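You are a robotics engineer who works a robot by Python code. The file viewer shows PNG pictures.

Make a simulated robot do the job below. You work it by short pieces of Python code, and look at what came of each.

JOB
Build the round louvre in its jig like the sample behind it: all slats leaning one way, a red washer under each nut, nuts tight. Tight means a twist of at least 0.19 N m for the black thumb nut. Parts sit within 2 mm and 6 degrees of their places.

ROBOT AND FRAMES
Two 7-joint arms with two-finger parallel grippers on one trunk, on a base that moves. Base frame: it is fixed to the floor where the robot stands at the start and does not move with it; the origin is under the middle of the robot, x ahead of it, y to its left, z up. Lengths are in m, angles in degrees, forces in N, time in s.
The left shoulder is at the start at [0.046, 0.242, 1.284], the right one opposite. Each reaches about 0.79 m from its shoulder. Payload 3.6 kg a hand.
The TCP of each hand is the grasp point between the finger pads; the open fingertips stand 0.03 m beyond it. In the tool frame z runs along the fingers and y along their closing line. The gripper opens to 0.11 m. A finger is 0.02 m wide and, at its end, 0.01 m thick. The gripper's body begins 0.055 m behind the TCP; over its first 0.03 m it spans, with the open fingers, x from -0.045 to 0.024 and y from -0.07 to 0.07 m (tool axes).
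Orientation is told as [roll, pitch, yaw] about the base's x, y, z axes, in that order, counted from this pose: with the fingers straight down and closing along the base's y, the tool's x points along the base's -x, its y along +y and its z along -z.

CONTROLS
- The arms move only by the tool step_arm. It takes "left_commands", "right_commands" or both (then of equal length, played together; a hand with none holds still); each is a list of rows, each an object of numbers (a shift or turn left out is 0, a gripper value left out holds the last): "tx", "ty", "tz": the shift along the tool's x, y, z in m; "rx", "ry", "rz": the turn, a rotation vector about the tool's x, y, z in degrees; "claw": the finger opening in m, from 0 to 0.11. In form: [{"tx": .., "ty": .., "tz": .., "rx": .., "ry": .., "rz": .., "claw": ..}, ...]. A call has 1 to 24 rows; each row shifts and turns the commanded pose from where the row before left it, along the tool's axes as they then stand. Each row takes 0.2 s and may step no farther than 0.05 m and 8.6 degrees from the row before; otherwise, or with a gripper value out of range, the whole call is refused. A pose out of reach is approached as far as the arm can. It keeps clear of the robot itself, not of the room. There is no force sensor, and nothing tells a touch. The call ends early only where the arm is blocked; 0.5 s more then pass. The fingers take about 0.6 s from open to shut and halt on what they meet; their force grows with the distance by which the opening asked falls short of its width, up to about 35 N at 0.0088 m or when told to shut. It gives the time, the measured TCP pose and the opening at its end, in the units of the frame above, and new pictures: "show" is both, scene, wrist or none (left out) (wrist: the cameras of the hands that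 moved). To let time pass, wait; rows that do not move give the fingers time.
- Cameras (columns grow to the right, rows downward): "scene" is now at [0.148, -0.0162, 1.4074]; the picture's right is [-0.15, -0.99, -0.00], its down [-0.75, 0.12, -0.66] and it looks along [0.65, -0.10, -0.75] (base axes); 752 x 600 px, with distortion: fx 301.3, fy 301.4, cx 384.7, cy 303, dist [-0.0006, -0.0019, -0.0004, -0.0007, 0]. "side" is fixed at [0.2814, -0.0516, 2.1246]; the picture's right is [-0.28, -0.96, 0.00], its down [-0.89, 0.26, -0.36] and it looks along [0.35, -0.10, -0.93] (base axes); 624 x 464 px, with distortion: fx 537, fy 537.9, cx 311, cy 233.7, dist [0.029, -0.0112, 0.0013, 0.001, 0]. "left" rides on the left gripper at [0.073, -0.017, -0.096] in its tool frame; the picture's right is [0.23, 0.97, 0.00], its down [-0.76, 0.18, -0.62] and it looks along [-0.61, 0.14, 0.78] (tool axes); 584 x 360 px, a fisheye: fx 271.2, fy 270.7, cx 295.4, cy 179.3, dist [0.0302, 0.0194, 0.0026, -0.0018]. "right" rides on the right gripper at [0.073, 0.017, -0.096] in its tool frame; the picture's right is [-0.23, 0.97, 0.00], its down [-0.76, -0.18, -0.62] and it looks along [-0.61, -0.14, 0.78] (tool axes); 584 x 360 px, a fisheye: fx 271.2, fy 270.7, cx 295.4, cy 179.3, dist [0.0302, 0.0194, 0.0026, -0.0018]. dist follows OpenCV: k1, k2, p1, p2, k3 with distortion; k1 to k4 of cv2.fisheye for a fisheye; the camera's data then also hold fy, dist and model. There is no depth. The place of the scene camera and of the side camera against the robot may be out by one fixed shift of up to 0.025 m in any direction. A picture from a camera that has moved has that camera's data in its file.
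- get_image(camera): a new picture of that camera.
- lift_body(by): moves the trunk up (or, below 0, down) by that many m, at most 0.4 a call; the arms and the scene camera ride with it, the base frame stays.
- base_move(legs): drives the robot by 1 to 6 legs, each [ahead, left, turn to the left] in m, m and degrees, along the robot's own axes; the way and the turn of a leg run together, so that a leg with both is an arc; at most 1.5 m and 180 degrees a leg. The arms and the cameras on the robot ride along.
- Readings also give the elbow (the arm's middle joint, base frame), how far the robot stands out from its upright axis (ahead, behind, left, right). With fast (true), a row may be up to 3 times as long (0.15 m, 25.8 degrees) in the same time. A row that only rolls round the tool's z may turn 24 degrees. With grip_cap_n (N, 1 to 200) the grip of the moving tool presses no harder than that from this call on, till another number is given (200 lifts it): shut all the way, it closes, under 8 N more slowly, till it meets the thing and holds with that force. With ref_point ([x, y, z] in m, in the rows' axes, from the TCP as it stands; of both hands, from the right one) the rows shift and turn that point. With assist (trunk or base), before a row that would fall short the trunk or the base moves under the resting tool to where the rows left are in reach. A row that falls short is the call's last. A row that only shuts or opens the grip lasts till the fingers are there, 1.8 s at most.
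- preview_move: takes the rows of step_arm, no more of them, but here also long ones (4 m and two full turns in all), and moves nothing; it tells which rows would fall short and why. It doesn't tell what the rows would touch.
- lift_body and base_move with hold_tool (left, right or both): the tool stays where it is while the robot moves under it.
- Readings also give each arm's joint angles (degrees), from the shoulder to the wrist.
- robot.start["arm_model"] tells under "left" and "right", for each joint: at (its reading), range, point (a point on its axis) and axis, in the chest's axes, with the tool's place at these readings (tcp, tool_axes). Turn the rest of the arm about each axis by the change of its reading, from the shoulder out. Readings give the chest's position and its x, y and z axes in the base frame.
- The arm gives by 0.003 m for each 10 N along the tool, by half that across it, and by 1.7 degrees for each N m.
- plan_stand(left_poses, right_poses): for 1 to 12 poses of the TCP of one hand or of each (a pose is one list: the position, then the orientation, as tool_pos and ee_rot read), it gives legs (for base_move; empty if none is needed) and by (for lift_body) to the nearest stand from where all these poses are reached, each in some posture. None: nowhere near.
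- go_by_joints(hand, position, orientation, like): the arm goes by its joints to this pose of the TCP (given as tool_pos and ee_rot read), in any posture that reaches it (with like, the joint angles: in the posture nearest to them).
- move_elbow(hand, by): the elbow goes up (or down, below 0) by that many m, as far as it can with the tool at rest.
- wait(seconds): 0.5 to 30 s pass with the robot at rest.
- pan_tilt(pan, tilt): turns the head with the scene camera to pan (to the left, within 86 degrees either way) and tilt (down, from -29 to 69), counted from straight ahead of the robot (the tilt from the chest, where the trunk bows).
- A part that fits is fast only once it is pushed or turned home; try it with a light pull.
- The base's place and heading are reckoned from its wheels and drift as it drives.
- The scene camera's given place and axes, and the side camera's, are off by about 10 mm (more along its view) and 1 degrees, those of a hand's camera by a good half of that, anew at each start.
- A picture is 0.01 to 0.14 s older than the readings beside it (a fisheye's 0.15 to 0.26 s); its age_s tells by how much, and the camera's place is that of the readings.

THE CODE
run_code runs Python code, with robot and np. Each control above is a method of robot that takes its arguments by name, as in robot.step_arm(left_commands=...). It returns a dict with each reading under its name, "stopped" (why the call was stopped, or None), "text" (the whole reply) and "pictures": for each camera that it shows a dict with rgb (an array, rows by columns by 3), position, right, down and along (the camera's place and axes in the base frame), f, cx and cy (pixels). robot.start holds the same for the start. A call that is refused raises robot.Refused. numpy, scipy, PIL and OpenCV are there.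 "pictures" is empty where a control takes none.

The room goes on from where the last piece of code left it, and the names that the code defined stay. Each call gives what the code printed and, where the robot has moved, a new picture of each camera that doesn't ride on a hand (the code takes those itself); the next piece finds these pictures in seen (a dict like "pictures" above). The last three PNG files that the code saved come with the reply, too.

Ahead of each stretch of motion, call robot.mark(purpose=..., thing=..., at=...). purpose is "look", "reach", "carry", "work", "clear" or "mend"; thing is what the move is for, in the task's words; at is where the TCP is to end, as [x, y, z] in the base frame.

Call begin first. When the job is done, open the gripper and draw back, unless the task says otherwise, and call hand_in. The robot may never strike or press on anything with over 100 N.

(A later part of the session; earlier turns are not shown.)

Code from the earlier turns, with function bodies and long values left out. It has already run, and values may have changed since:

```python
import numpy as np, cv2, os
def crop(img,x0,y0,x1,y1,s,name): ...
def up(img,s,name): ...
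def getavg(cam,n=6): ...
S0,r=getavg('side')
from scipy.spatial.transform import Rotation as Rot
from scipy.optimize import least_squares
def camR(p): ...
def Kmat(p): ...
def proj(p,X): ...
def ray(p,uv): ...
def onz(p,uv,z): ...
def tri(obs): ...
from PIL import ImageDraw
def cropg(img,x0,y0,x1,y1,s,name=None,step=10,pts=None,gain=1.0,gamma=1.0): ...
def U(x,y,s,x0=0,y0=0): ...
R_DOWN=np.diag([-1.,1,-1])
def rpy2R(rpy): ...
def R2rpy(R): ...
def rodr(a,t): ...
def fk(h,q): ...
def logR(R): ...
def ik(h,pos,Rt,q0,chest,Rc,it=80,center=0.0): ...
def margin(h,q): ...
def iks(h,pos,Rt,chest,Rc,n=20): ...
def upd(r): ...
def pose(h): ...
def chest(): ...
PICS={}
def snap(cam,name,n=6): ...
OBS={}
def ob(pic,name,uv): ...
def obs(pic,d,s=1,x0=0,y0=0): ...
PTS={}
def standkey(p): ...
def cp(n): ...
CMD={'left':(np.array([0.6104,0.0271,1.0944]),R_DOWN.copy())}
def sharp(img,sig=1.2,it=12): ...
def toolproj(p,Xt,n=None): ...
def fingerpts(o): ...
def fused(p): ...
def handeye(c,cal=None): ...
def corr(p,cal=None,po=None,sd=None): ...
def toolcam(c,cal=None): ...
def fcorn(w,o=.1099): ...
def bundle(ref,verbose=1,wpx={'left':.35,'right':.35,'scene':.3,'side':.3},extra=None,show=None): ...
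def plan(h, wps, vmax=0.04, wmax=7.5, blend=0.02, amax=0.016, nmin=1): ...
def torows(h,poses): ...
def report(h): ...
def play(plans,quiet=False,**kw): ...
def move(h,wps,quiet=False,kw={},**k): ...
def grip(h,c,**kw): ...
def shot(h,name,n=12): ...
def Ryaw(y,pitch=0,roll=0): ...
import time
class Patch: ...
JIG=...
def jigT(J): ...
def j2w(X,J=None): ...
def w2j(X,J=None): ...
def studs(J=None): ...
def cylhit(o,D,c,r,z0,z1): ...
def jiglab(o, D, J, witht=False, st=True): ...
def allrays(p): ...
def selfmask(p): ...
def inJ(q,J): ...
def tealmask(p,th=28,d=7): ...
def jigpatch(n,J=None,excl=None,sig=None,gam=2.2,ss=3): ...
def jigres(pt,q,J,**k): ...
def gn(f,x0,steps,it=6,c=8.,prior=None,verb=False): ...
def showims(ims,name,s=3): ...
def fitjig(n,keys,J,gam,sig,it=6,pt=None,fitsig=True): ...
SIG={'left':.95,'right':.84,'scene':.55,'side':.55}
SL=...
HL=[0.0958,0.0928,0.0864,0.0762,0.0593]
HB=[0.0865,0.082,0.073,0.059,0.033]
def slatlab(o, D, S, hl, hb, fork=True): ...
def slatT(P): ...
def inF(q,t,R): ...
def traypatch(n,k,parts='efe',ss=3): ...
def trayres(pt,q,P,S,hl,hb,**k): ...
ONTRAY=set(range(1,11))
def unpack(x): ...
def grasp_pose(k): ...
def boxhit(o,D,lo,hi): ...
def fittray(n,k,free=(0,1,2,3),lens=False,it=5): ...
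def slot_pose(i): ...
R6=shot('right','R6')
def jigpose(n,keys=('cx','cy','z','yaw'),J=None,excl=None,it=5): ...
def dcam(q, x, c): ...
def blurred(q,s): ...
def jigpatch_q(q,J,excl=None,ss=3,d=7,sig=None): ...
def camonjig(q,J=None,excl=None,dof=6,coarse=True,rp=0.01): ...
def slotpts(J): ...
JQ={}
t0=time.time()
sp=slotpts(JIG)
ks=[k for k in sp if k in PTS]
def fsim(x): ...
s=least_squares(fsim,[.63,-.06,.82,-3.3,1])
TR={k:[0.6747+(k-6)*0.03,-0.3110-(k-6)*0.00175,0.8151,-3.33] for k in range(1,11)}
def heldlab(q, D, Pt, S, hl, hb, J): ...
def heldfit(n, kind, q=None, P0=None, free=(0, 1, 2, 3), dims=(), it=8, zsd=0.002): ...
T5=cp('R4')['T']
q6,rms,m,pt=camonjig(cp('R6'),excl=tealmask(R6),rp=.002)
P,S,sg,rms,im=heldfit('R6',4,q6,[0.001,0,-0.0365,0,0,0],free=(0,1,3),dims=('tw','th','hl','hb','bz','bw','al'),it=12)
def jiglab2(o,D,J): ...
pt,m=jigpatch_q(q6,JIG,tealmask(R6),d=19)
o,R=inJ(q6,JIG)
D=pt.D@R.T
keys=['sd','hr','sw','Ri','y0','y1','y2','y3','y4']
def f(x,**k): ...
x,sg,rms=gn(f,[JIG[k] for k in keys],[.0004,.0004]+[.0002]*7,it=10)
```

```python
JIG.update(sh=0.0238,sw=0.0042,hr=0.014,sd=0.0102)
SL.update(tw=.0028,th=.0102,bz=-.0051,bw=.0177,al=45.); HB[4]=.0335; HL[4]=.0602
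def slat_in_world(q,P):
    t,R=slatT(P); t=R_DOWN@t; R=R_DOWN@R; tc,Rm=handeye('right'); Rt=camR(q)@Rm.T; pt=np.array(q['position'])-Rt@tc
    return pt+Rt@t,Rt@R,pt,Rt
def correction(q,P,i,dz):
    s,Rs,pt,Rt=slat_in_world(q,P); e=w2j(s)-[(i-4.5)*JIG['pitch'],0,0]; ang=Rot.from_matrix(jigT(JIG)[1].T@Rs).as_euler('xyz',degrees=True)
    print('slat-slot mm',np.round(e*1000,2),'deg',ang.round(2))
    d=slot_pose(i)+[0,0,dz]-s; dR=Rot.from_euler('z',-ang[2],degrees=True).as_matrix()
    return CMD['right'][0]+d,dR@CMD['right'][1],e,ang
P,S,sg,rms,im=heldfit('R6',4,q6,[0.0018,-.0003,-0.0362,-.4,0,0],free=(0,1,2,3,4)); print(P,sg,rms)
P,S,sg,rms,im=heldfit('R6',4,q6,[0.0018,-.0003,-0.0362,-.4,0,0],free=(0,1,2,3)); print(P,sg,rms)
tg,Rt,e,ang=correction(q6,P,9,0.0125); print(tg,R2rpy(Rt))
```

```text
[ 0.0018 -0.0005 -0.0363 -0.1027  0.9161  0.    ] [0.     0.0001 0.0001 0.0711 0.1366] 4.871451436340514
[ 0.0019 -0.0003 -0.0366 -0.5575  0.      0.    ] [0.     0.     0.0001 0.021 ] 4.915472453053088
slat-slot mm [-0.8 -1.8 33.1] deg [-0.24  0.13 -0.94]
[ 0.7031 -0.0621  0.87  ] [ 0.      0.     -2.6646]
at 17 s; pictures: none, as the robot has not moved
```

```python
ONTRAY.add(6)
for n in ['R4','R5']:
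    q=cp(n); Tt=q['T']
    for k in (4,5,6,7):
        P_,a,b,sg,rms,im=fittray(n,k,free=(0,1,2,3),it=8); t,R=slatT(P_)
        print(n,k,np.round((P_[:3]-TR[k][:3])*1000,2),P_[3].round(2),round(rms,1),'tool',R_DOWN@Tt[1].T@(t-Tt[0]),Rot.from_matrix(R_DOWN@Tt[1].T@R).as_euler('xyz',degrees=True).round(2))
ONTRAY.discard(6)
ims=[np.concatenate([sharp(PICS[n]['rgb'],.85)[132:165,190:245],sharp(PICS[n]['rgb'],.85)[100:133,345:400]],1) for n in['R4','R5','R6']]
showims(ims,'a.png',12)
```

```text
R4 4 [-0.   -0.05  0.04] -3.28 13.9 tool [-0.0589 -0.0002 -0.036 ] [ 0.02  0.2  -0.18]
R4 5 [-0.   -0.07  0.31] -3.25 13.8 tool [-0.0288 -0.0004 -0.0358] [ 0.02  0.2  -0.16]
R4 6 [-0.06  0.14  0.73] -3.29 12.3 tool [ 0.0012 -0.0003 -0.0355] [ 0.02  0.2  -0.19]
R4 7 [-0.04  0.04  0.06] -3.29 11.7 tool [ 0.0313 -0.0005 -0.0363] [ 0.02  0.2  -0.2 ]
R5 4 [-0.19 -0.34  0.06] -3.3 14.1 tool [-0.0589 -0.0003 -0.0365] [ 0.17  0.28 -0.2 ]
R5 5 [-0.22 -0.3   0.23] -3.28 13.9 tool [-0.0289 -0.0004 -0.0364] [ 0.17  0.28 -0.18]
R5 6 [-0.07 -0.37  0.09] -3.29 14.2 tool [ 0.0013 -0.0006 -0.0367] [ 0.17  0.28 -0.19]
R5 7 [-0.32 -0.43  0.12] -3.21 13.1 tool [ 0.0311 -0.0008 -0.0368] [ 0.17  0.28 -0.11]
at 17 s; pictures: a.png
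```

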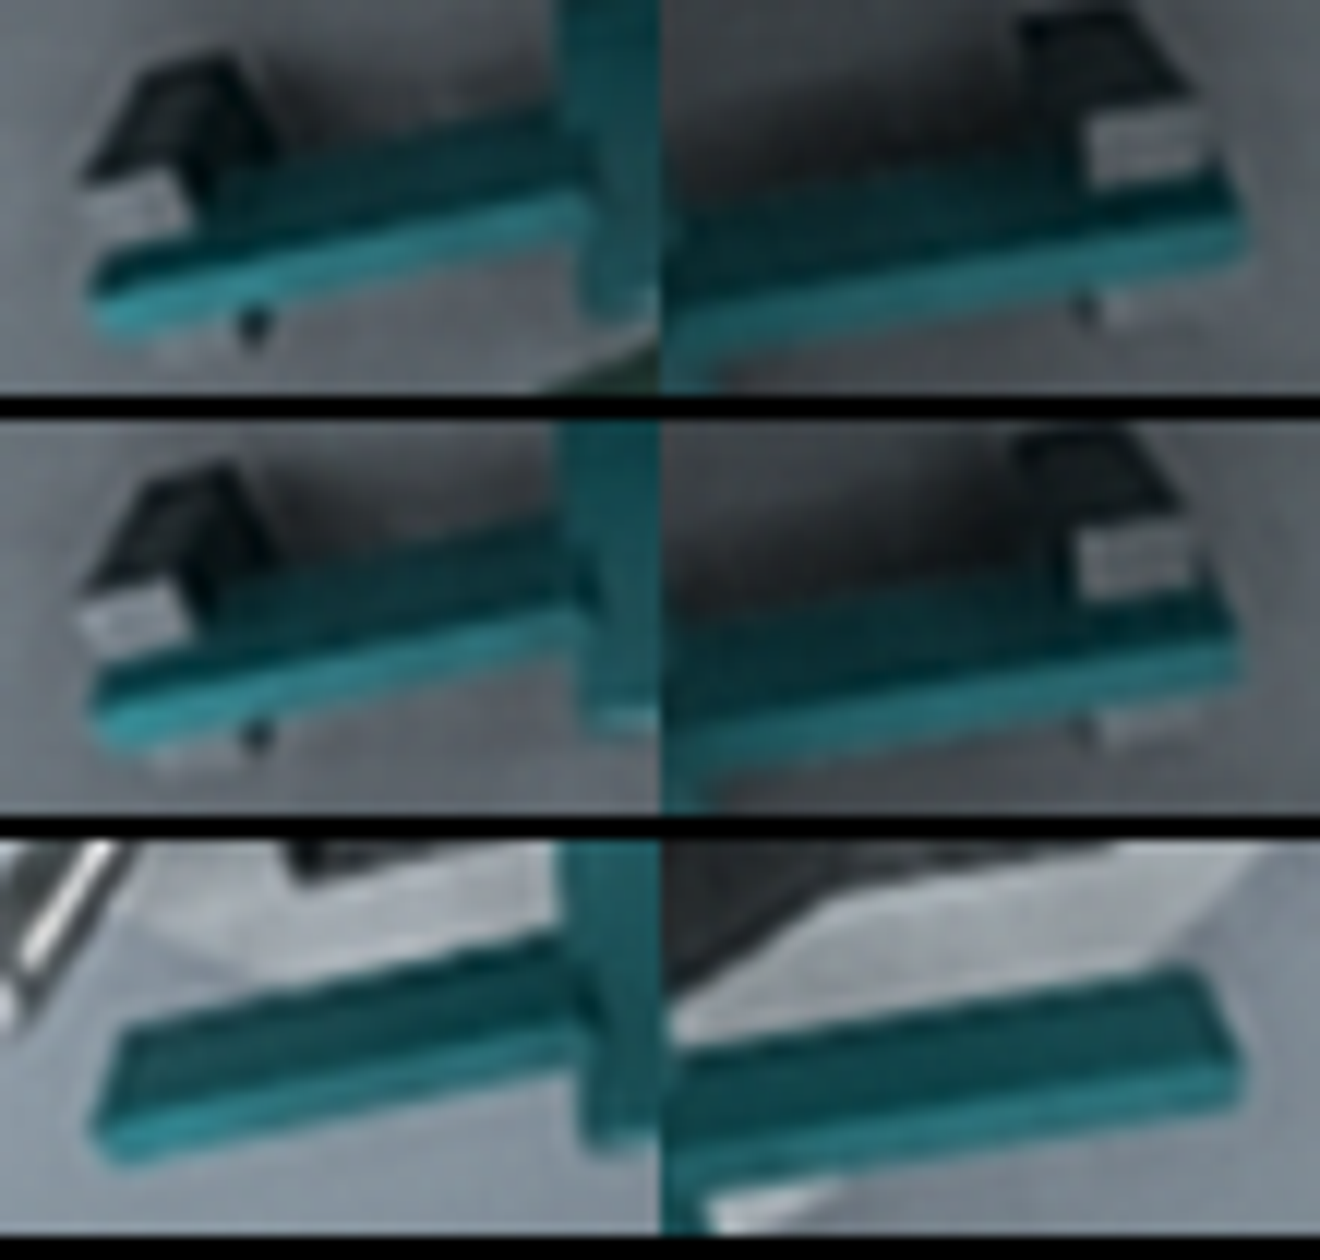

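```python
def correction(q,P,i,dz,roll=True):
    s,Rs,pt,Rt=slat_in_world(q,P); e=w2j(s)-[(i-4.5)*JIG['pitch'],0,0]; ang=Rot.from_matrix(jigT(JIG)[1].T@Rs).as_euler('xyz',degrees=True)
    print('slat-slot mm',np.round(e*1000,2),'deg',ang.round(2))
    dR=Rot.from_euler('xyz',[-ang[0] if roll else 0,0,-ang[2]],degrees=True).as_matrix(); d=slot_pose(i)+[0,0,dz]-(pt+dR@(s-pt))
    return CMD['right'][0]+d,dR@CMD['right'][1],e,ang
P,S,sg,rms,im=heldfit('R6',4,q6,[0.0018,-.0003,-0.0364,-.4,0.3,0],free=(0,1,2,3)); print(P,sg,rms)
tg,Rt,e,ang=correction(q6,P,9,0.0125); print(tg,R2rpy(Rt))
move('right',[(tg,Rt,None,0.012)])
R7=shot('right','R7')
q7,rms,m,pt=camonjig(cp('R7'),excl=tealmask(R7),rp=.002); print(rms,q7['position']-cp('R7')['position'],np.degrees(logR(camR(q7)@camR(cp('R7')).T)))
P7,S,sg,rms,im=heldfit('R7',4,q7,P,free=(0,1,2,3)); print(P7,sg,rms)
tg,Rt,e,ang=correction(q7,P7,9,0.0)
sh=sharp(R7['rgb'],.85); showims([sh[105:175,170:270],sh[75:145,325:425]],'a.png',11); showims([im],'b.png',2.4)
```

```text
[ 0.0019 -0.0004 -0.0366 -0.4031  0.3     0.    ] [0.     0.     0.0001 0.0216] 4.866617151297659
slat-slot mm [-0.78 -1.88 33.07] deg [ 0.06  0.13 -0.78]
[ 0.703 -0.062  0.87 ] [-0.0595 -0.0037 -2.819 ]
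right t 18.1 cmd [ 0.703 -0.062  0.87 ] [-0.06 -0.   -2.82] err mm [ 0.5  1.  -0.5] deg [-0.13  0.11 -0.28] open 0.0031 q [65.2, 10.9, -84.4, 63.8, 91.9, -92.8, 85.2]
6.532790291026929 [ 0.0004 -0.0001 -0.0004] [-0.1035 -0.0154 -0.1248]
[ 0.0022 -0.0004 -0.0368 -0.4651  0.3     0.    ] [0.0001 0.0001 0.0001 0.047 ] 8.495062035573778
slat-slot mm [ 0.71  0.17 11.21] deg [ 0.04  0.1  -0.38]
at 18 s; pictures: scene, side, a.png, b.png
```

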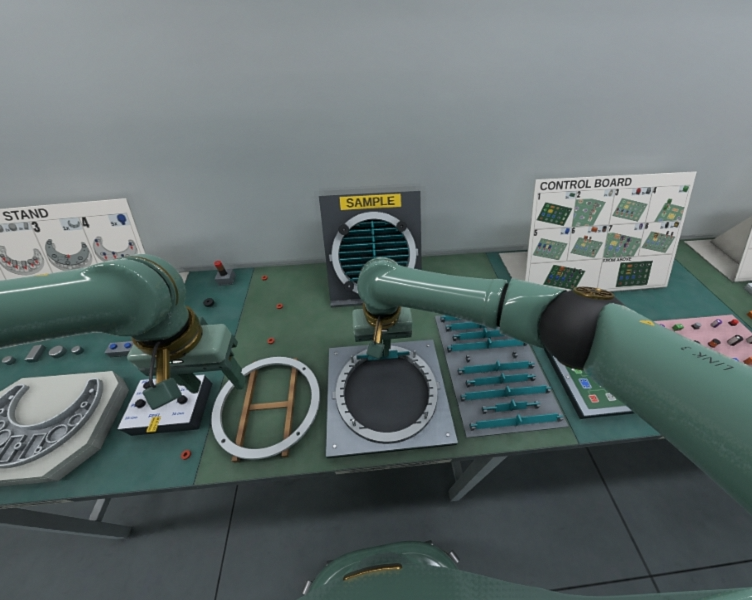

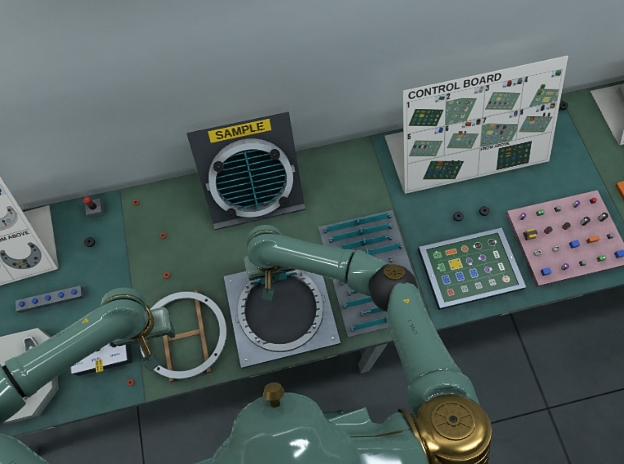

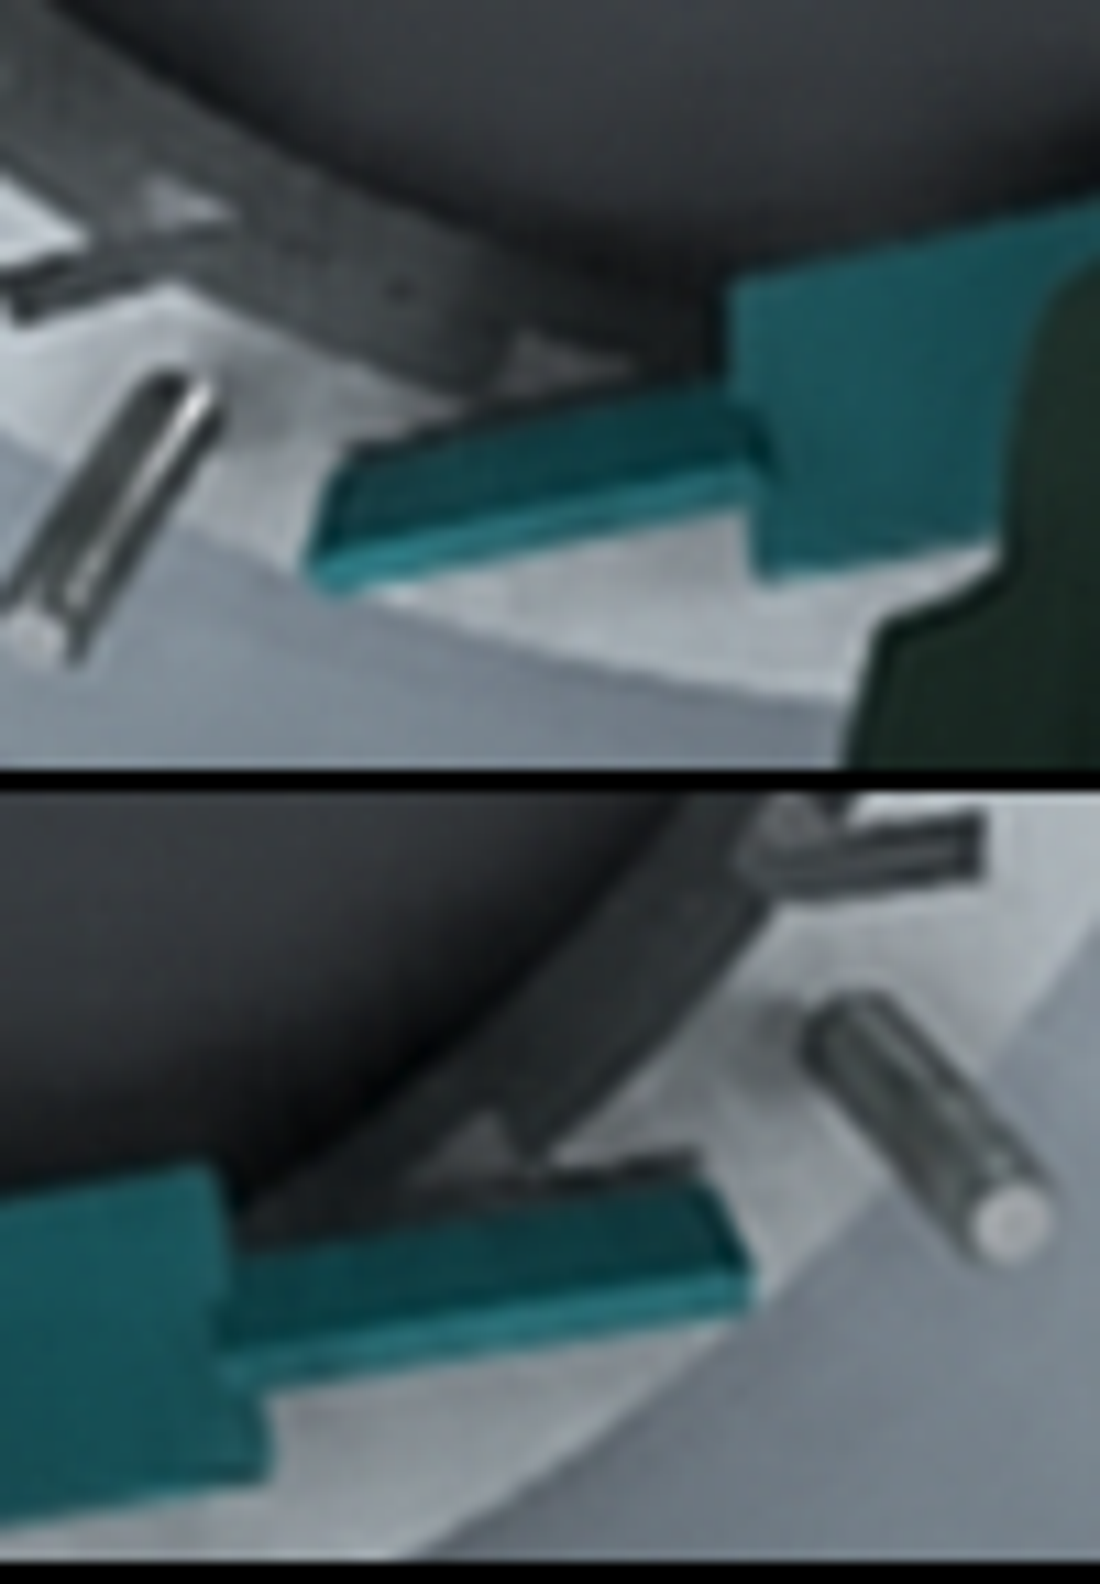

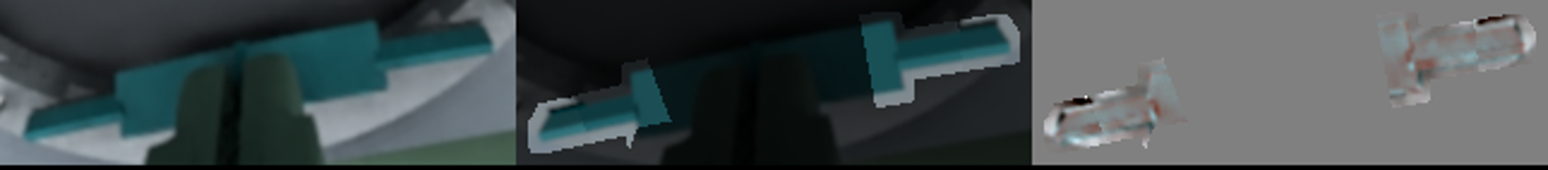

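```python
def meas(name,kind,P,i,dz,show=True,refit=False):
    p=shot('right',name); q,rms,m,pt=camonjig(cp(name),excl=tealmask(p),rp=.002,coarse=True); JQ[name]=q
    P2,S,sg,rms2,im=heldfit(name,kind,q,P,free=(0,1,2,3)); print('jig rms',round(rms,1),'cam off',np.round((q['position']-cp(name)['position'])*1000,1),'held',np.round(P2[:3]*1000,2),P2[3].round(2),round(rms2,1))
    out=correction(q,P2 if refit else P,i,dz,roll=False)
    if show:
        s,Rs,_,_=slat_in_world(q,P2); sh=sharp(p['rgb'],.85); ims=[]
        for sy in(-1,1):
            u=proj(q,s+Rs@[0,sy*(HL[kind]-.006),-.005])[0].astype(int); ims.append(sh[u[1]-28:u[1]+28,u[0]-34:u[0]+34])
        up(np.concatenate(ims,1),10,'a.png')
    return out+(P2,)
tg,Rt,e,ang=correction(q7,P,9,0.0112,roll=False)
move('right',[(tg,Rt)])
tg,Rt,e,ang,P2=meas('R8',4,P,9,0.0)
```

```text
slat-slot mm [ 0.49  0.13 11.42] deg [ 0.04  0.11 -0.32]
right t 18.4 cmd [ 0.7025 -0.0621  0.8698] [-0.06 -0.   -2.5 ] err mm [ 0.1 -0.3 -0. ] deg [-0.14  0.11 -0.2 ] open 0.0031 q [65.2, 11.0, -84.4, 64.0, 91.9, -93.0, 84.9]
jig rms 6.6 cam off [ 1.2  1.4 -0.8] held [  2.05  -0.37 -36.62] -0.43 8.8
slat-slot mm [ 0.36  0.37 11.59] deg [ 0.1   0.04 -0.28]
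at 18 s; pictures: scene, side, a.png
```

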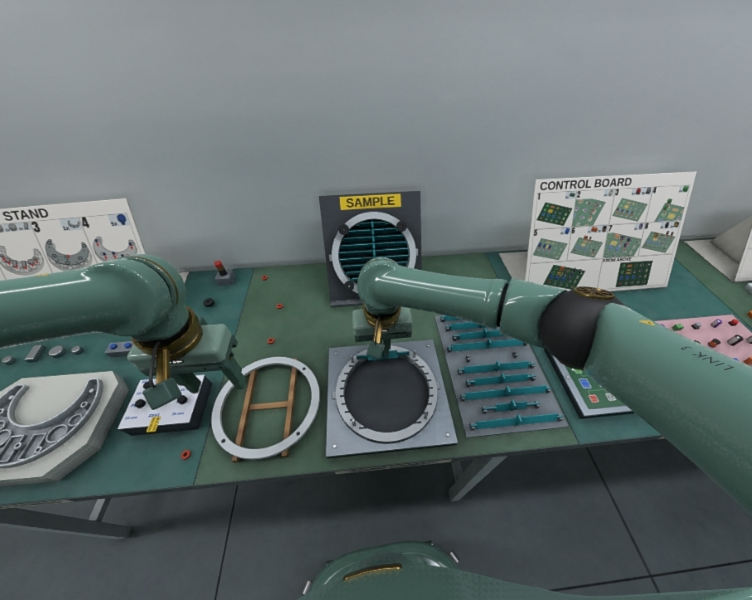

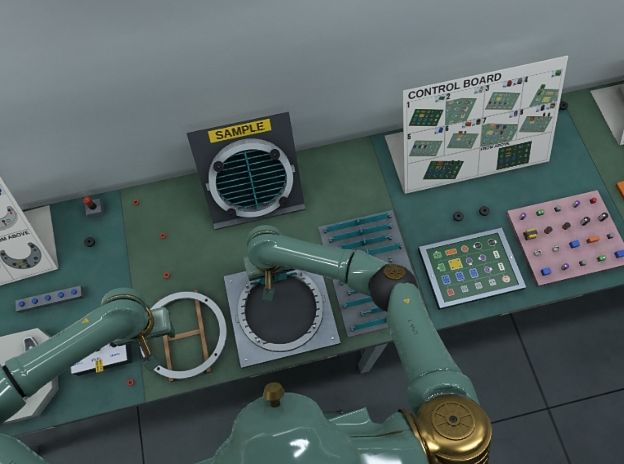

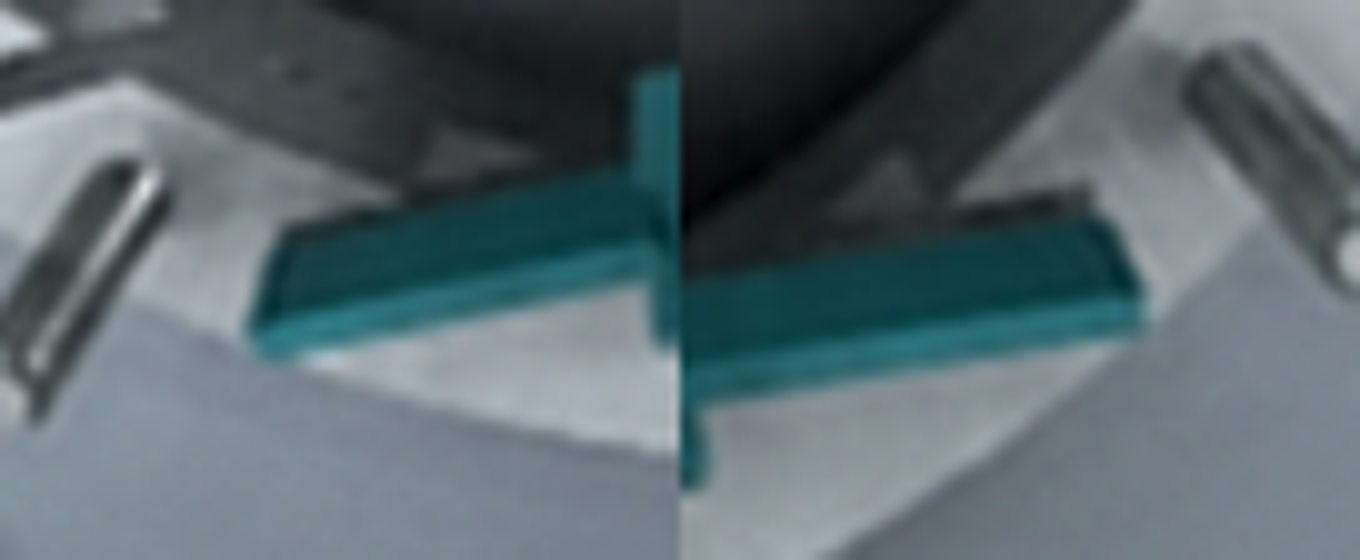

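```python
top=tg+[0,0,0.0112]
move('right',[(top,Rt,None,0.003),(tg+[0,0,0.007],Rt,None,0.003)],blend=0.0005,nmin=3)
tg,Rt,e,ang,P2=meas('R9',4,P,9,0.0)
```

```text
right t 19.0 cmd [ 0.7022 -0.0625  0.8652] [-0.06 -0.   -2.22] err mm [ 0.1  0.8 -0.5] deg [-0.14  0.11  0.12] open 0.0031 q [64.9, 10.8, -84.4, 63.5, 91.6, -92.6, 83.8]
jig rms 6.6 cam off [-0.6 -0.1  2.1] held [  1.87  -0.37 -36.43] -0.29 13.9
slat-slot mm [-1.14 -0.45  9.9 ] deg [0.09 0.08 0.79]
at 19 s; pictures: scene, side, a.png
```

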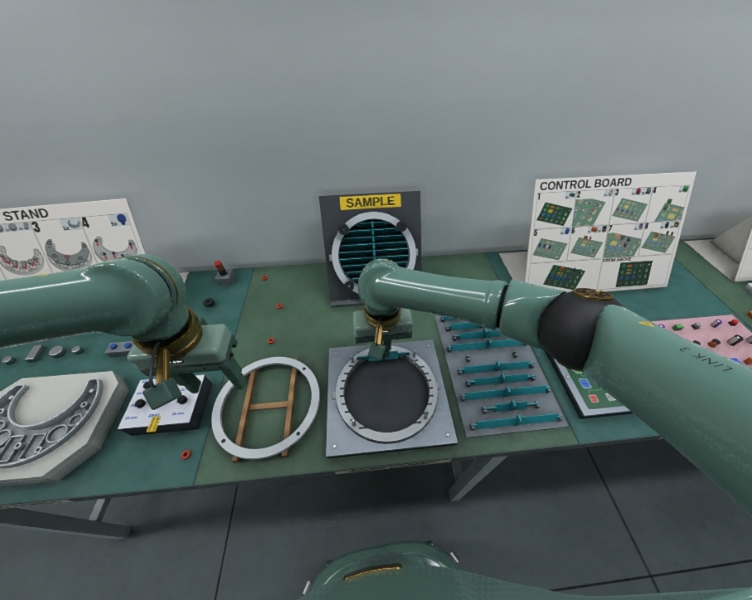

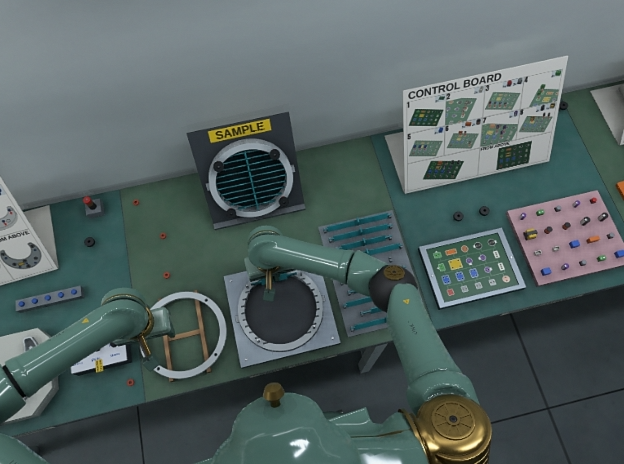

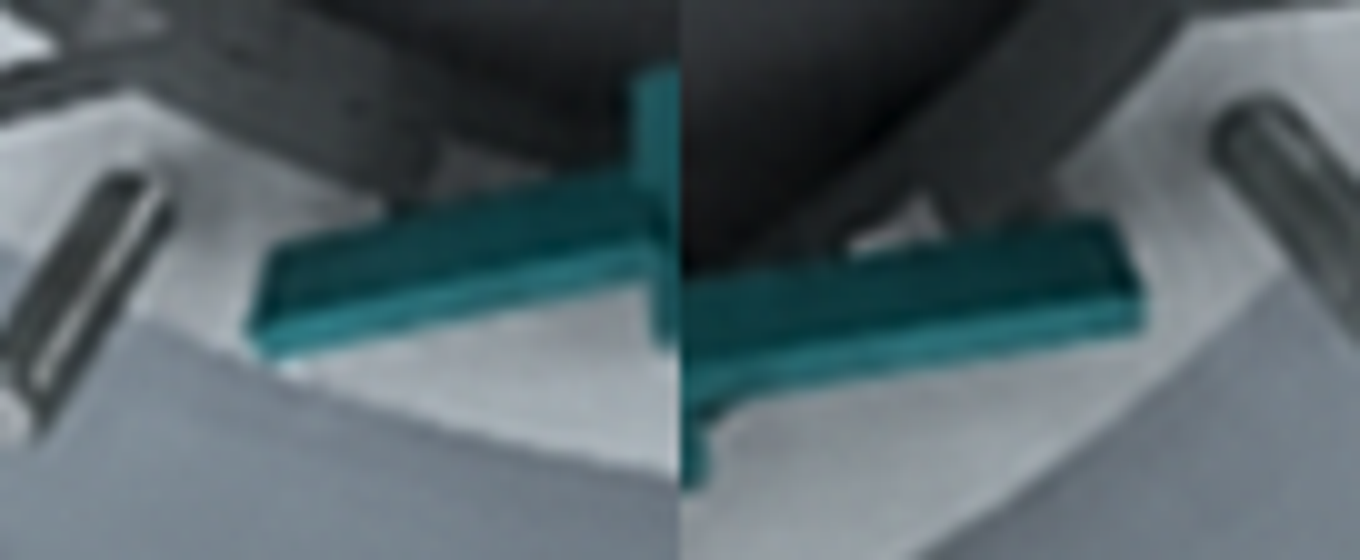

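```python
p,R=CMD['right']
robot.mark(purpose='mend',thing='shortest slat',at=(p+[0.001,0.0004,0]).tolist())
Rn=Rot.from_euler('z',-0.65,degrees=True).as_matrix()@R
move('right',[(p+[0.0003,0.0001,0.0015],R,None,0.002),(p+[0.0010,0.0004,0.0015],Rn,None,0.001)],blend=0.0003,nmin=3)
tg,Rt,e,ang,P2=meas('R10',4,P,9,0.0)
for n in['R6','R7','R8','R9','R10']:
    p_,R_,_,_=fk('right',PICS[n]['q']); ch,Rc=chest(); qq=JQ[n] if n in JQ else q7; _,_,pt_,Rt_=slat_in_world(qq,P)
    print(n,'fk',np.round((ch+Rc@p_)*1000,1),R2rpy(Rc@R_).round(2),'read',np.round(PICS[n]['fz'][0]*1000,1),R2rpy(PICS[n]['fz'][1]).round(2),'vis',np.round(pt_*1000,1),R2rpy(Rt_).round(2))
```

```text
right t 19.7 cmd [ 0.7032 -0.0621  0.8667] [-0.06 -0.   -2.87] err mm [-0.1 -1.   0.3] deg [-0.13  0.21  0.27] open 0.0031 q [64.9, 10.8, -84.3, 63.4, 91.5, -92.5, 84.2]
jig rms 6.9 cam off [-0.5  0.1 -0.4] held [  2.1   -0.43 -36.89] -0.33 12.6
slat-slot mm [-0.33 -0.36  8.54] deg [0.03 0.16 0.72]
R6 fk [700.8 -63.9 890.5] [-0.2   0.06 -3.69] read [703.1 -63.7 889.7] [-0.18  0.05 -3.56] vis [701.2 -65.5 893.2] [-0.12  0.12 -3.75]
R7 fk [702.1 -61.  870.2] [-0.13  0.08 -3.17] read [703.6 -61.2 869.4] [-0.16  0.13 -3.14] vis [704.  -61.6 869.1] [-0.26  0.11 -3.27]
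R8 fk [701.7 -61.6 870.4] [-0.26  0.08 -2.68] read [702.7 -62.1 870. ] [-0.14  0.09 -2.7 ] vis [703.8 -61.4 869.3] [-0.2   0.04 -3.22]
R9 fk [701.3 -61.4 867.3] [-0.22  0.14 -1.98] read [702.9 -62.  865.5] [-0.21  0.1  -2.12] vis [702.3 -62.2 867.6] [-0.2   0.08 -2.15]
R10 fk [702.2 -61.6 867.5] [-0.15  0.04 -2.55] read [703.6 -62.5 866.7] [-0.16  0.1  -2.62] vis [703.1 -62.1 866.2] [-0.26  0.16 -2.22]
at 20 s; pictures: scene, side, a.png
```

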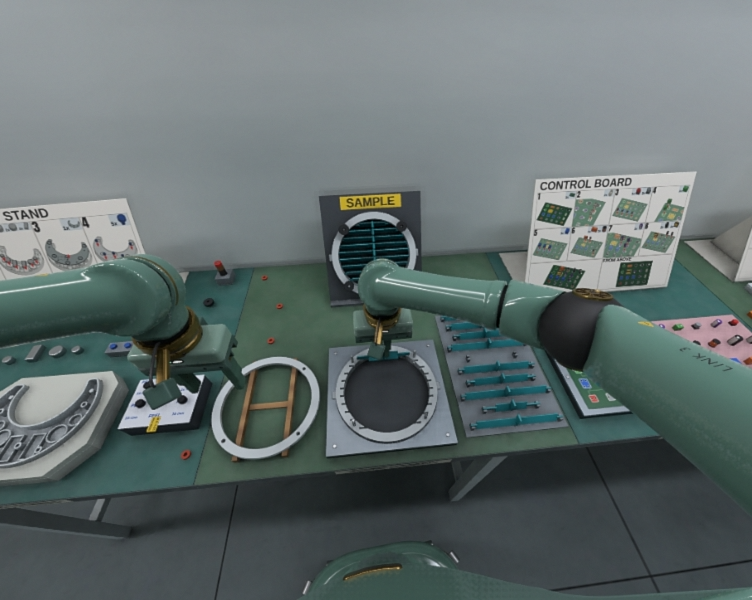

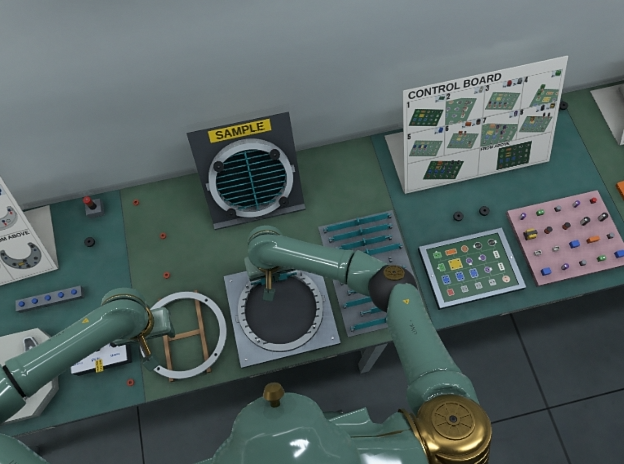

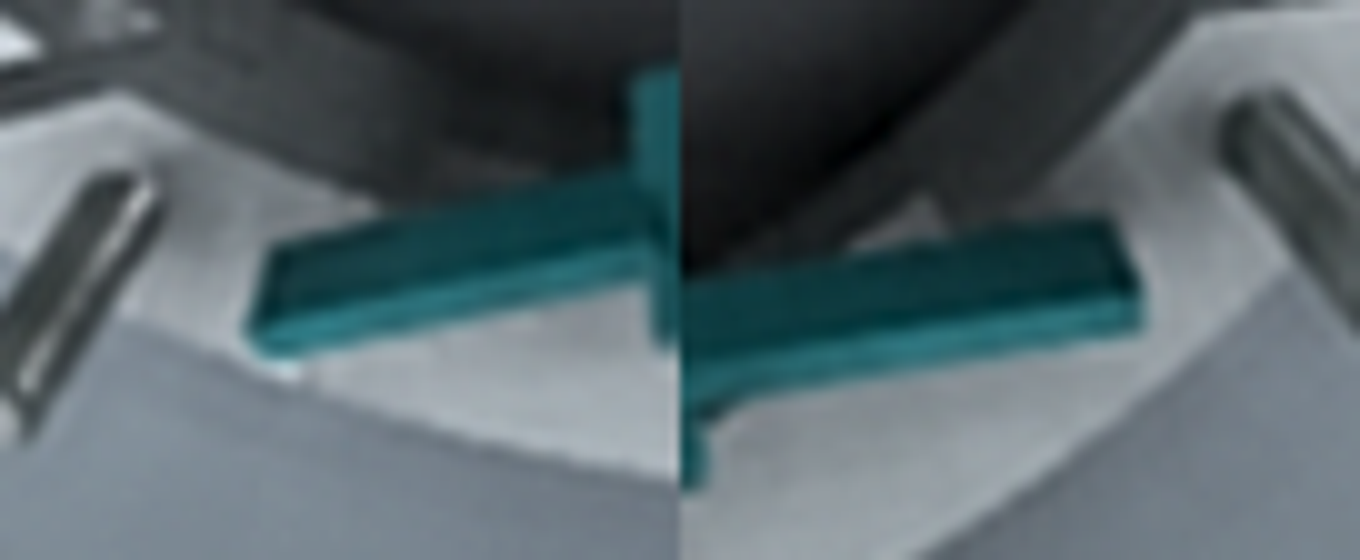

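```python
def overlay(name,q,segs,box,s=14,gamma=.8,sig=.85):
    x0,y0,x1,y1=box; im=cropg(sharp(PICS[name]['rgb'],sig),x0,y0,x1,y1,s,step=0,gamma=gamma); d=ImageDraw.Draw(im)
    for pts,col in segs:
        u=(proj(q,pts)-[x0,y0]+.5)*s; d.line([tuple(a) for a in u],fill=col,width=1)
    return np.array(im)
def slotsegs(i):
    x=(i-4.5)*JIG['pitch']; ye=JIG['y%d'%int(abs(i-4.5))]; w=JIG['sw']/2; out=[]
    for s in(-1,1): out.append((j2w([[x-w,s*np.sqrt(JIG['Ri']**2-(x-w)**2),0],[x-w,s*ye,0],[x+w,s*ye,0],[x+w,s*np.sqrt(JIG['Ri']**2-(x+w)**2),0]]),(255,255,0)))
    a=np.linspace(0,2*np.pi,200); out+= [(j2w(np.c_[r*np.cos(a),r*np.sin(a),0*a]),(255,128,0)) for r in(JIG['Ri'],JIG['Ro'])]
    return out
def slatsegs(q,P,kind):
    s,Rs,_,_=slat_in_world(q,P); hl,hb=HL[kind],HB[kind]; w=SL['tw']/2; out=[]
    for sy in(-1,1): out.append((s+np.array([[w,sy*hb,0],[w,sy*hl,0],[-w,sy*hl,0],[-w,sy*hl,-SL['th']],[-w,sy*hb,-SL['th']]])@Rs.T,(255,0,255)))
    return out
ims=[]
for n in['R8','R9','R10']:
    sg_=slotsegs(9)+slatsegs(JQ[n],P,4); ims.append(np.concatenate([overlay(n,JQ[n],sg_,(188,128,243,165)),overlay(n,JQ[n],sg_,(345,96,400,133))],1))
showims(ims,'a.png',1)
L3=shot('left','L3'); cropg(sharp(L3['rgb'],1),10,80,140,170,10,'b.png',gamma=.8)
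```

```text
at 20 s; pictures: a.png, b.png
```

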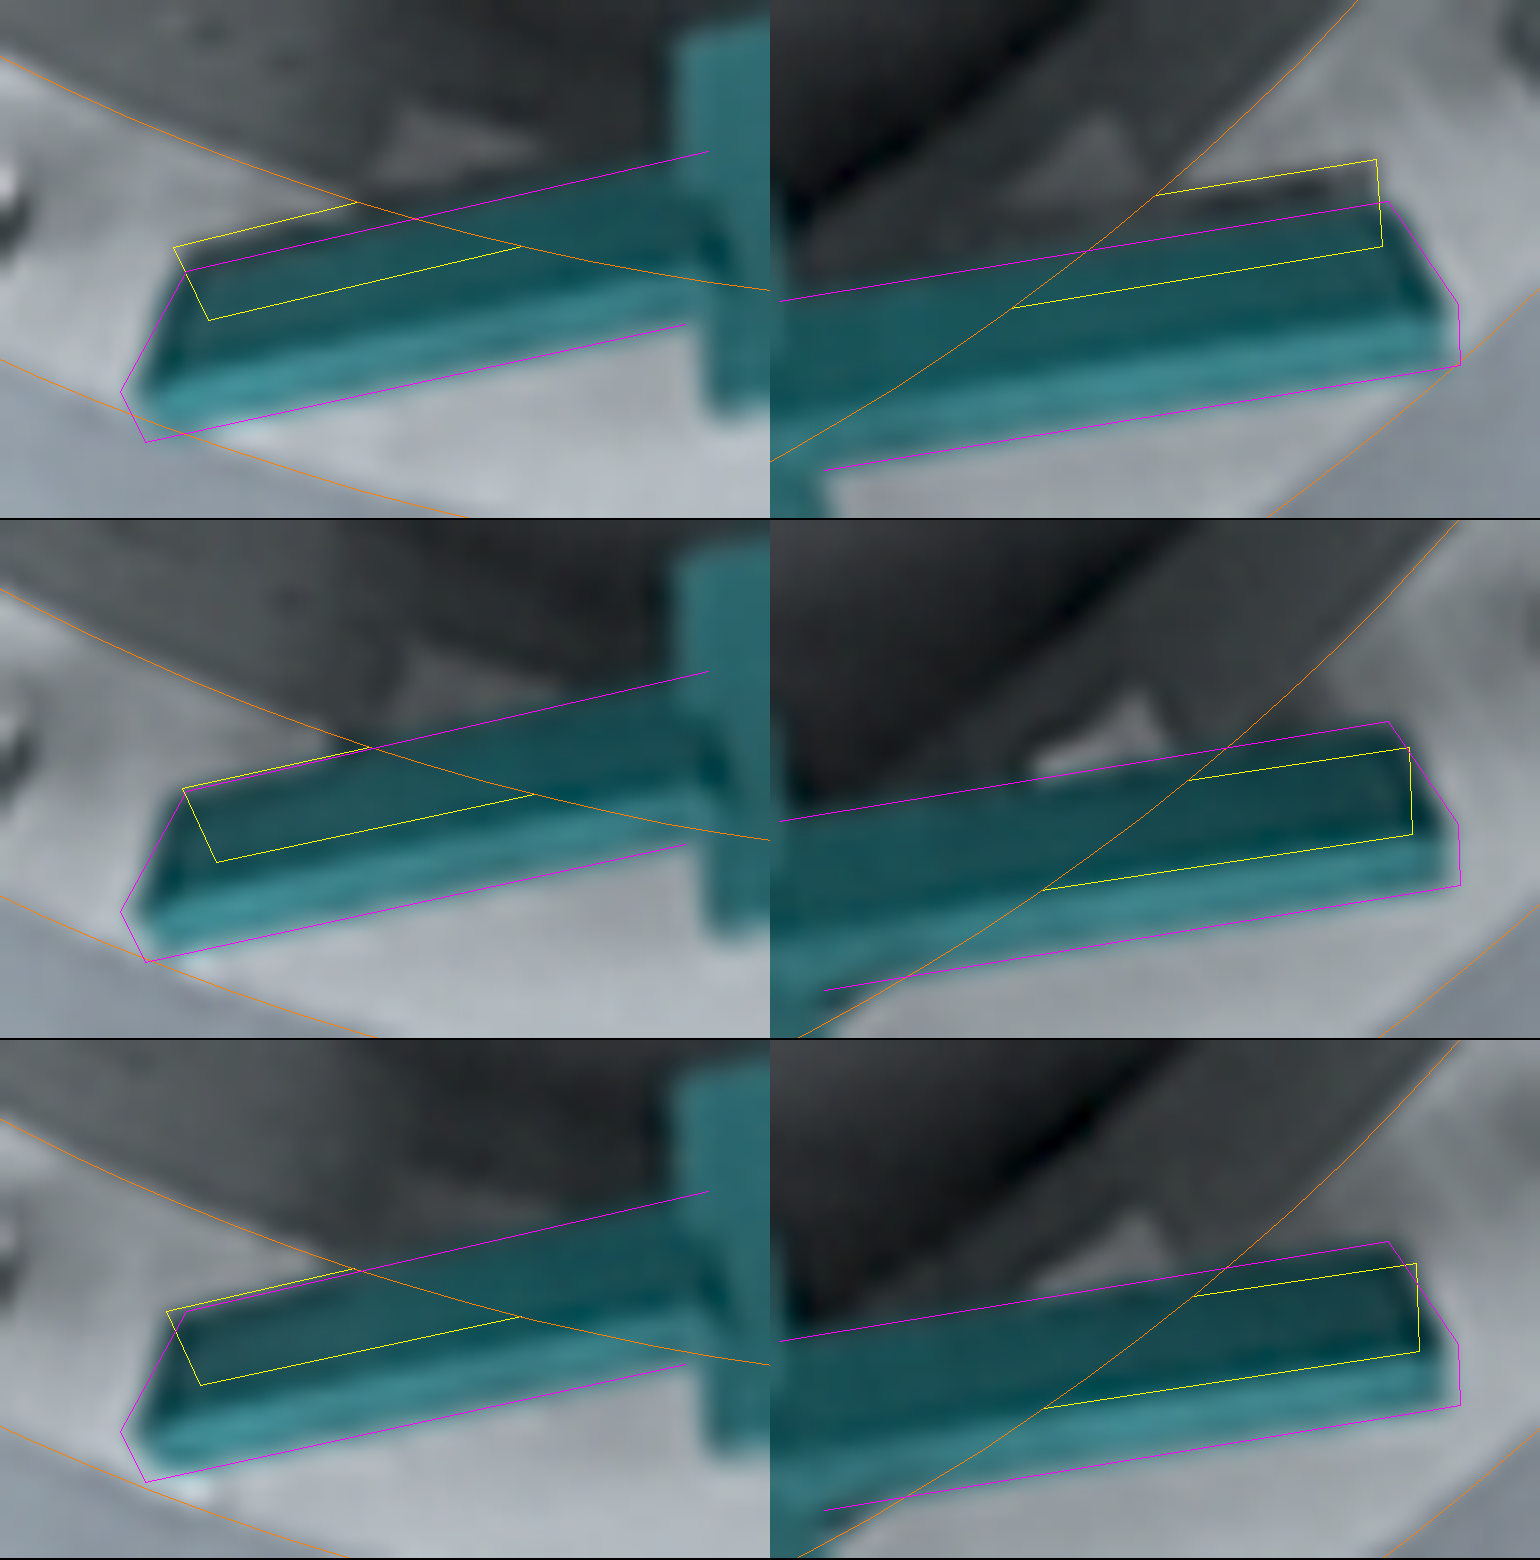

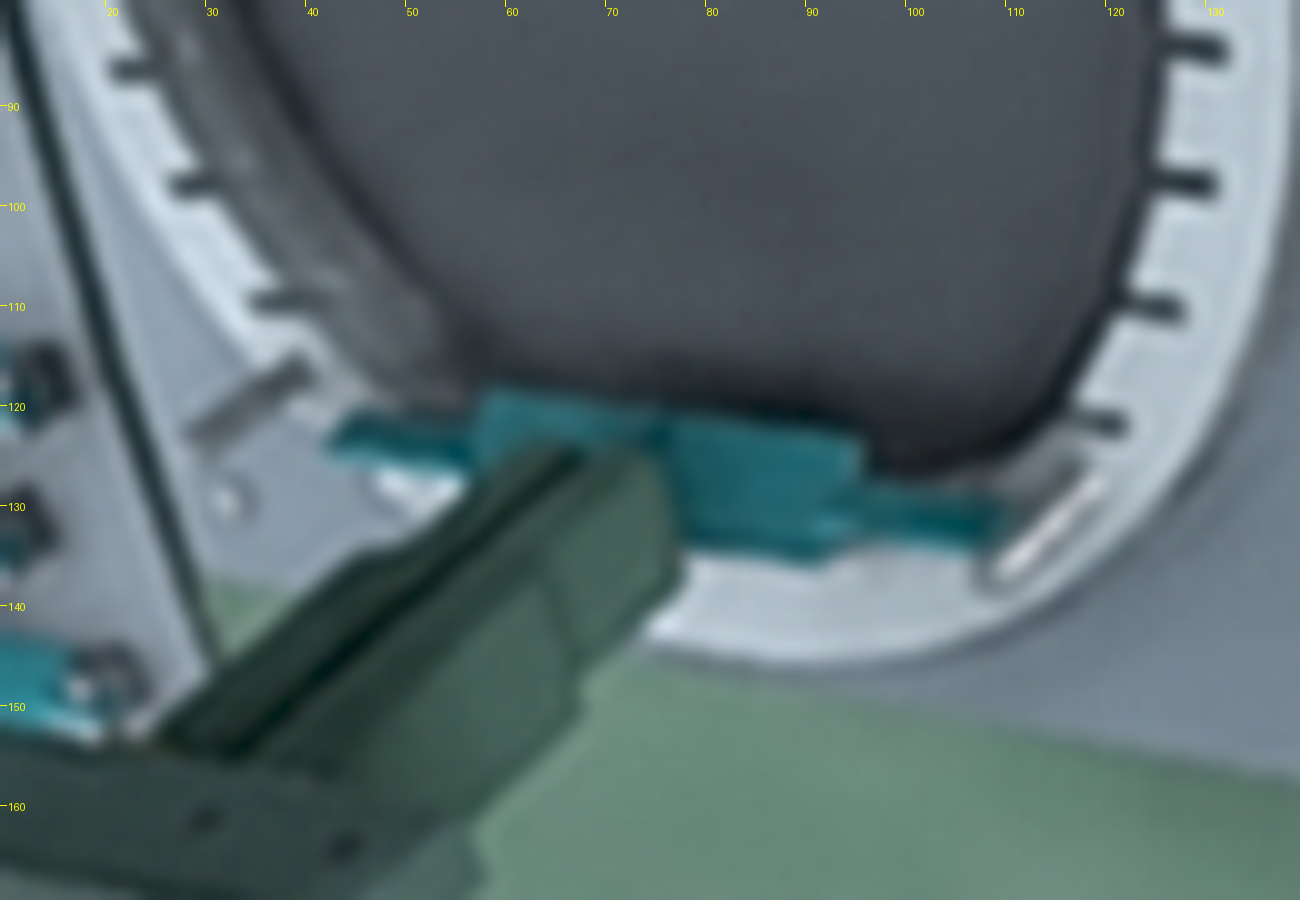

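```python
from scipy.ndimage import map_coordinates
def tenonprofile(n,P,kind,sy,y0,y1,zs=np.arange(-.016,.0061,.001)):
    q=toolcam('right'); t,R=slatT(P); t=R_DOWN@t; R=R_DOWN@R; a=(PICS[n]['rgb']/255.)**2.2; out=[]
    for z in zs:
        X=t+np.array([[-SL['tw']/2,sy*y,z] for y in np.linspace(y0,y1,12)])@R.T; u=proj(q,X)
        out.append([map_coordinates(a[...,c],u[:,::-1].T,order=1).mean() for c in range(3)])
    return zs,np.array(out)
for sy in(-1,1):
    print('side',sy,np.arange(-16,7))
    for n in['R6','R7','R8','R9','R10']:
        zs,o=tenonprofile(n,P,4,sy,.050,.057); ch=((o[:,1]+o[:,2])/2-o[:,0]*1.13)*1000; print(n,np.round(ch).astype(int))
    for n in['R6','R7','R8','R9','R10']:
        zs,o=tenonprofile(n,P,4,sy,.050,.057); print(n,'R',np.round(o[:,0]*1000).astype(int))
```

```text
side -1 [-16 -15 -14 -13 -12 -11 -10  -9  -8  -7  -6  -5  -4  -3  -2  -1   0   1   2   3   4   5   6]
R6 [ 14  17  22  30  40  52  59  59  56  56  59  62  64  66  72  89 121 158 185 189 176 148 110]
R7 [  4   5   6   8  12  17  23  31  37  41  43  45  45  46  51  66  97 133 158 163 152 125  87]
R8 [  5   5   7  10  14  19  26  34  41  46  48  49  50  51  56  73 104 141 166 170 159 131  91]
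R9 [  4   5   6   8  13  20  27  32  35  38  41  43  44  45  51  68  99 134 158 162 152 125  85]
R10 [  4   5   6   9  15  22  29  32  35  38  42  44  45  46  51  66  97 133 157 162 154 129  89]
R6 R [342 330 315 289 247 183 107  49  20  10   8   7   7   6   6   7  12  18  26  38  68 121 181]
R7 R [ 45  48  45  36  25  15  10   7   6   5   4   4   4   3   3   4   9  15  23  36  70 127 188]
R8 R [ 52  58  57  46  30  17  10   7   6   5   5   4   4   4   3   5   9  17  25  40  78 142 211]
R9 R [ 24  32  40  45  44  37  25  14   7   4   4   4   3   3   3   4   9  15  24  41  84 154 229]
R10 R [ 23  35  49  62  64  54  34  17   8   5   4   4   4   4   3   5   9  16  24  40  89 175 259]
side 1 [-16 -15 -14 -13 -12 -11 -10  -9  -8  -7  -6  -5  -4  -3  -2  -1   0   1   2   3   4   5   6]
R6 [ 10   9  10  15  24  39  54  58  55  54  57  60  61  62  65  75  96 123 142 143 132 114  86]
R7 [  4   4   5   6   8  14  21  27  33  37  39  40  40  41  44  54  78 107 127 129 119 100  70]
R8 [  4   4   5   7  10  16  23  31  37  40  43  44  44  45  48  59  85 116 137 138 128 107  72]
R9 [  3   3   4   5   8  12  16  20  23  25  27  28  29  29  32  42  66  97 120 123 116 100  68]
R10 [  3   3   4   5   9  14  18  21  23  25  27  28  29  30  33  45  72 108 133 136 127 106  70]
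R6 R [309 311 313 310 284 217 125  52  17   7   5   4   4   4   4   5   8  13  18  25  41  80 134]
R7 R [ 71  59  38  22  13  10   7   5   3   2   2   2   2   2   2   2   5  11  16  22  42  88 151]
R8 R [ 71  59  40  23  14  10   7   5   3   2   2   2   2   2   2   2   6  12  18  25  47 101 171]
R9 R [ 19  21  22  22  19  13   8   4   2   1   1   1   1   1   1   2   4  10  15  22  43  97 176]
R10 R [ 21  24  27  28  25  19  11   5   2   1   1   1   1   1   1   2   5  12  18  27  52 111 191]
at 20 s; pictures: none, as the robot has not moved
```

```python
p,R=CMD['right']
Rn=Rot.from_euler('z',-0.8,degrees=True).as_matrix()@R
move('right',[(p+[0.0005,0.0002,-0.0005],Rn,None,0.001)],nmin=2)
tg,Rt,e,ang,P2=meas('R11',4,P,9,0.0,show=False)
n='R11'; sg_=slotsegs(9)+slatsegs(JQ[n],P,4); showims([np.concatenate([overlay(n,JQ[n],sg_,(188,128,243,165)),overlay(n,JQ[n],sg_,(345,96,400,133))],1)],'a.png',1)
```

```text
right t 20.5 cmd [ 0.7037 -0.0619  0.8662] [-0.06 -0.   -3.67] err mm [-0.2  0.5 -0.6] deg [-0.33  0.22  0.07] open 0.0031 q [64.9, 10.6, -84.4, 63.0, 91.4, -92.5, 85.3]
jig rms 6.4 cam off [ 0.9  0.  -0.5] held [  2.21  -0.32 -36.91] -0.32 8.6
slat-slot mm [1.15 0.8  7.57] deg [-0.04  0.11 -0.47]
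at 21 s; pictures: scene, side, a.png
```

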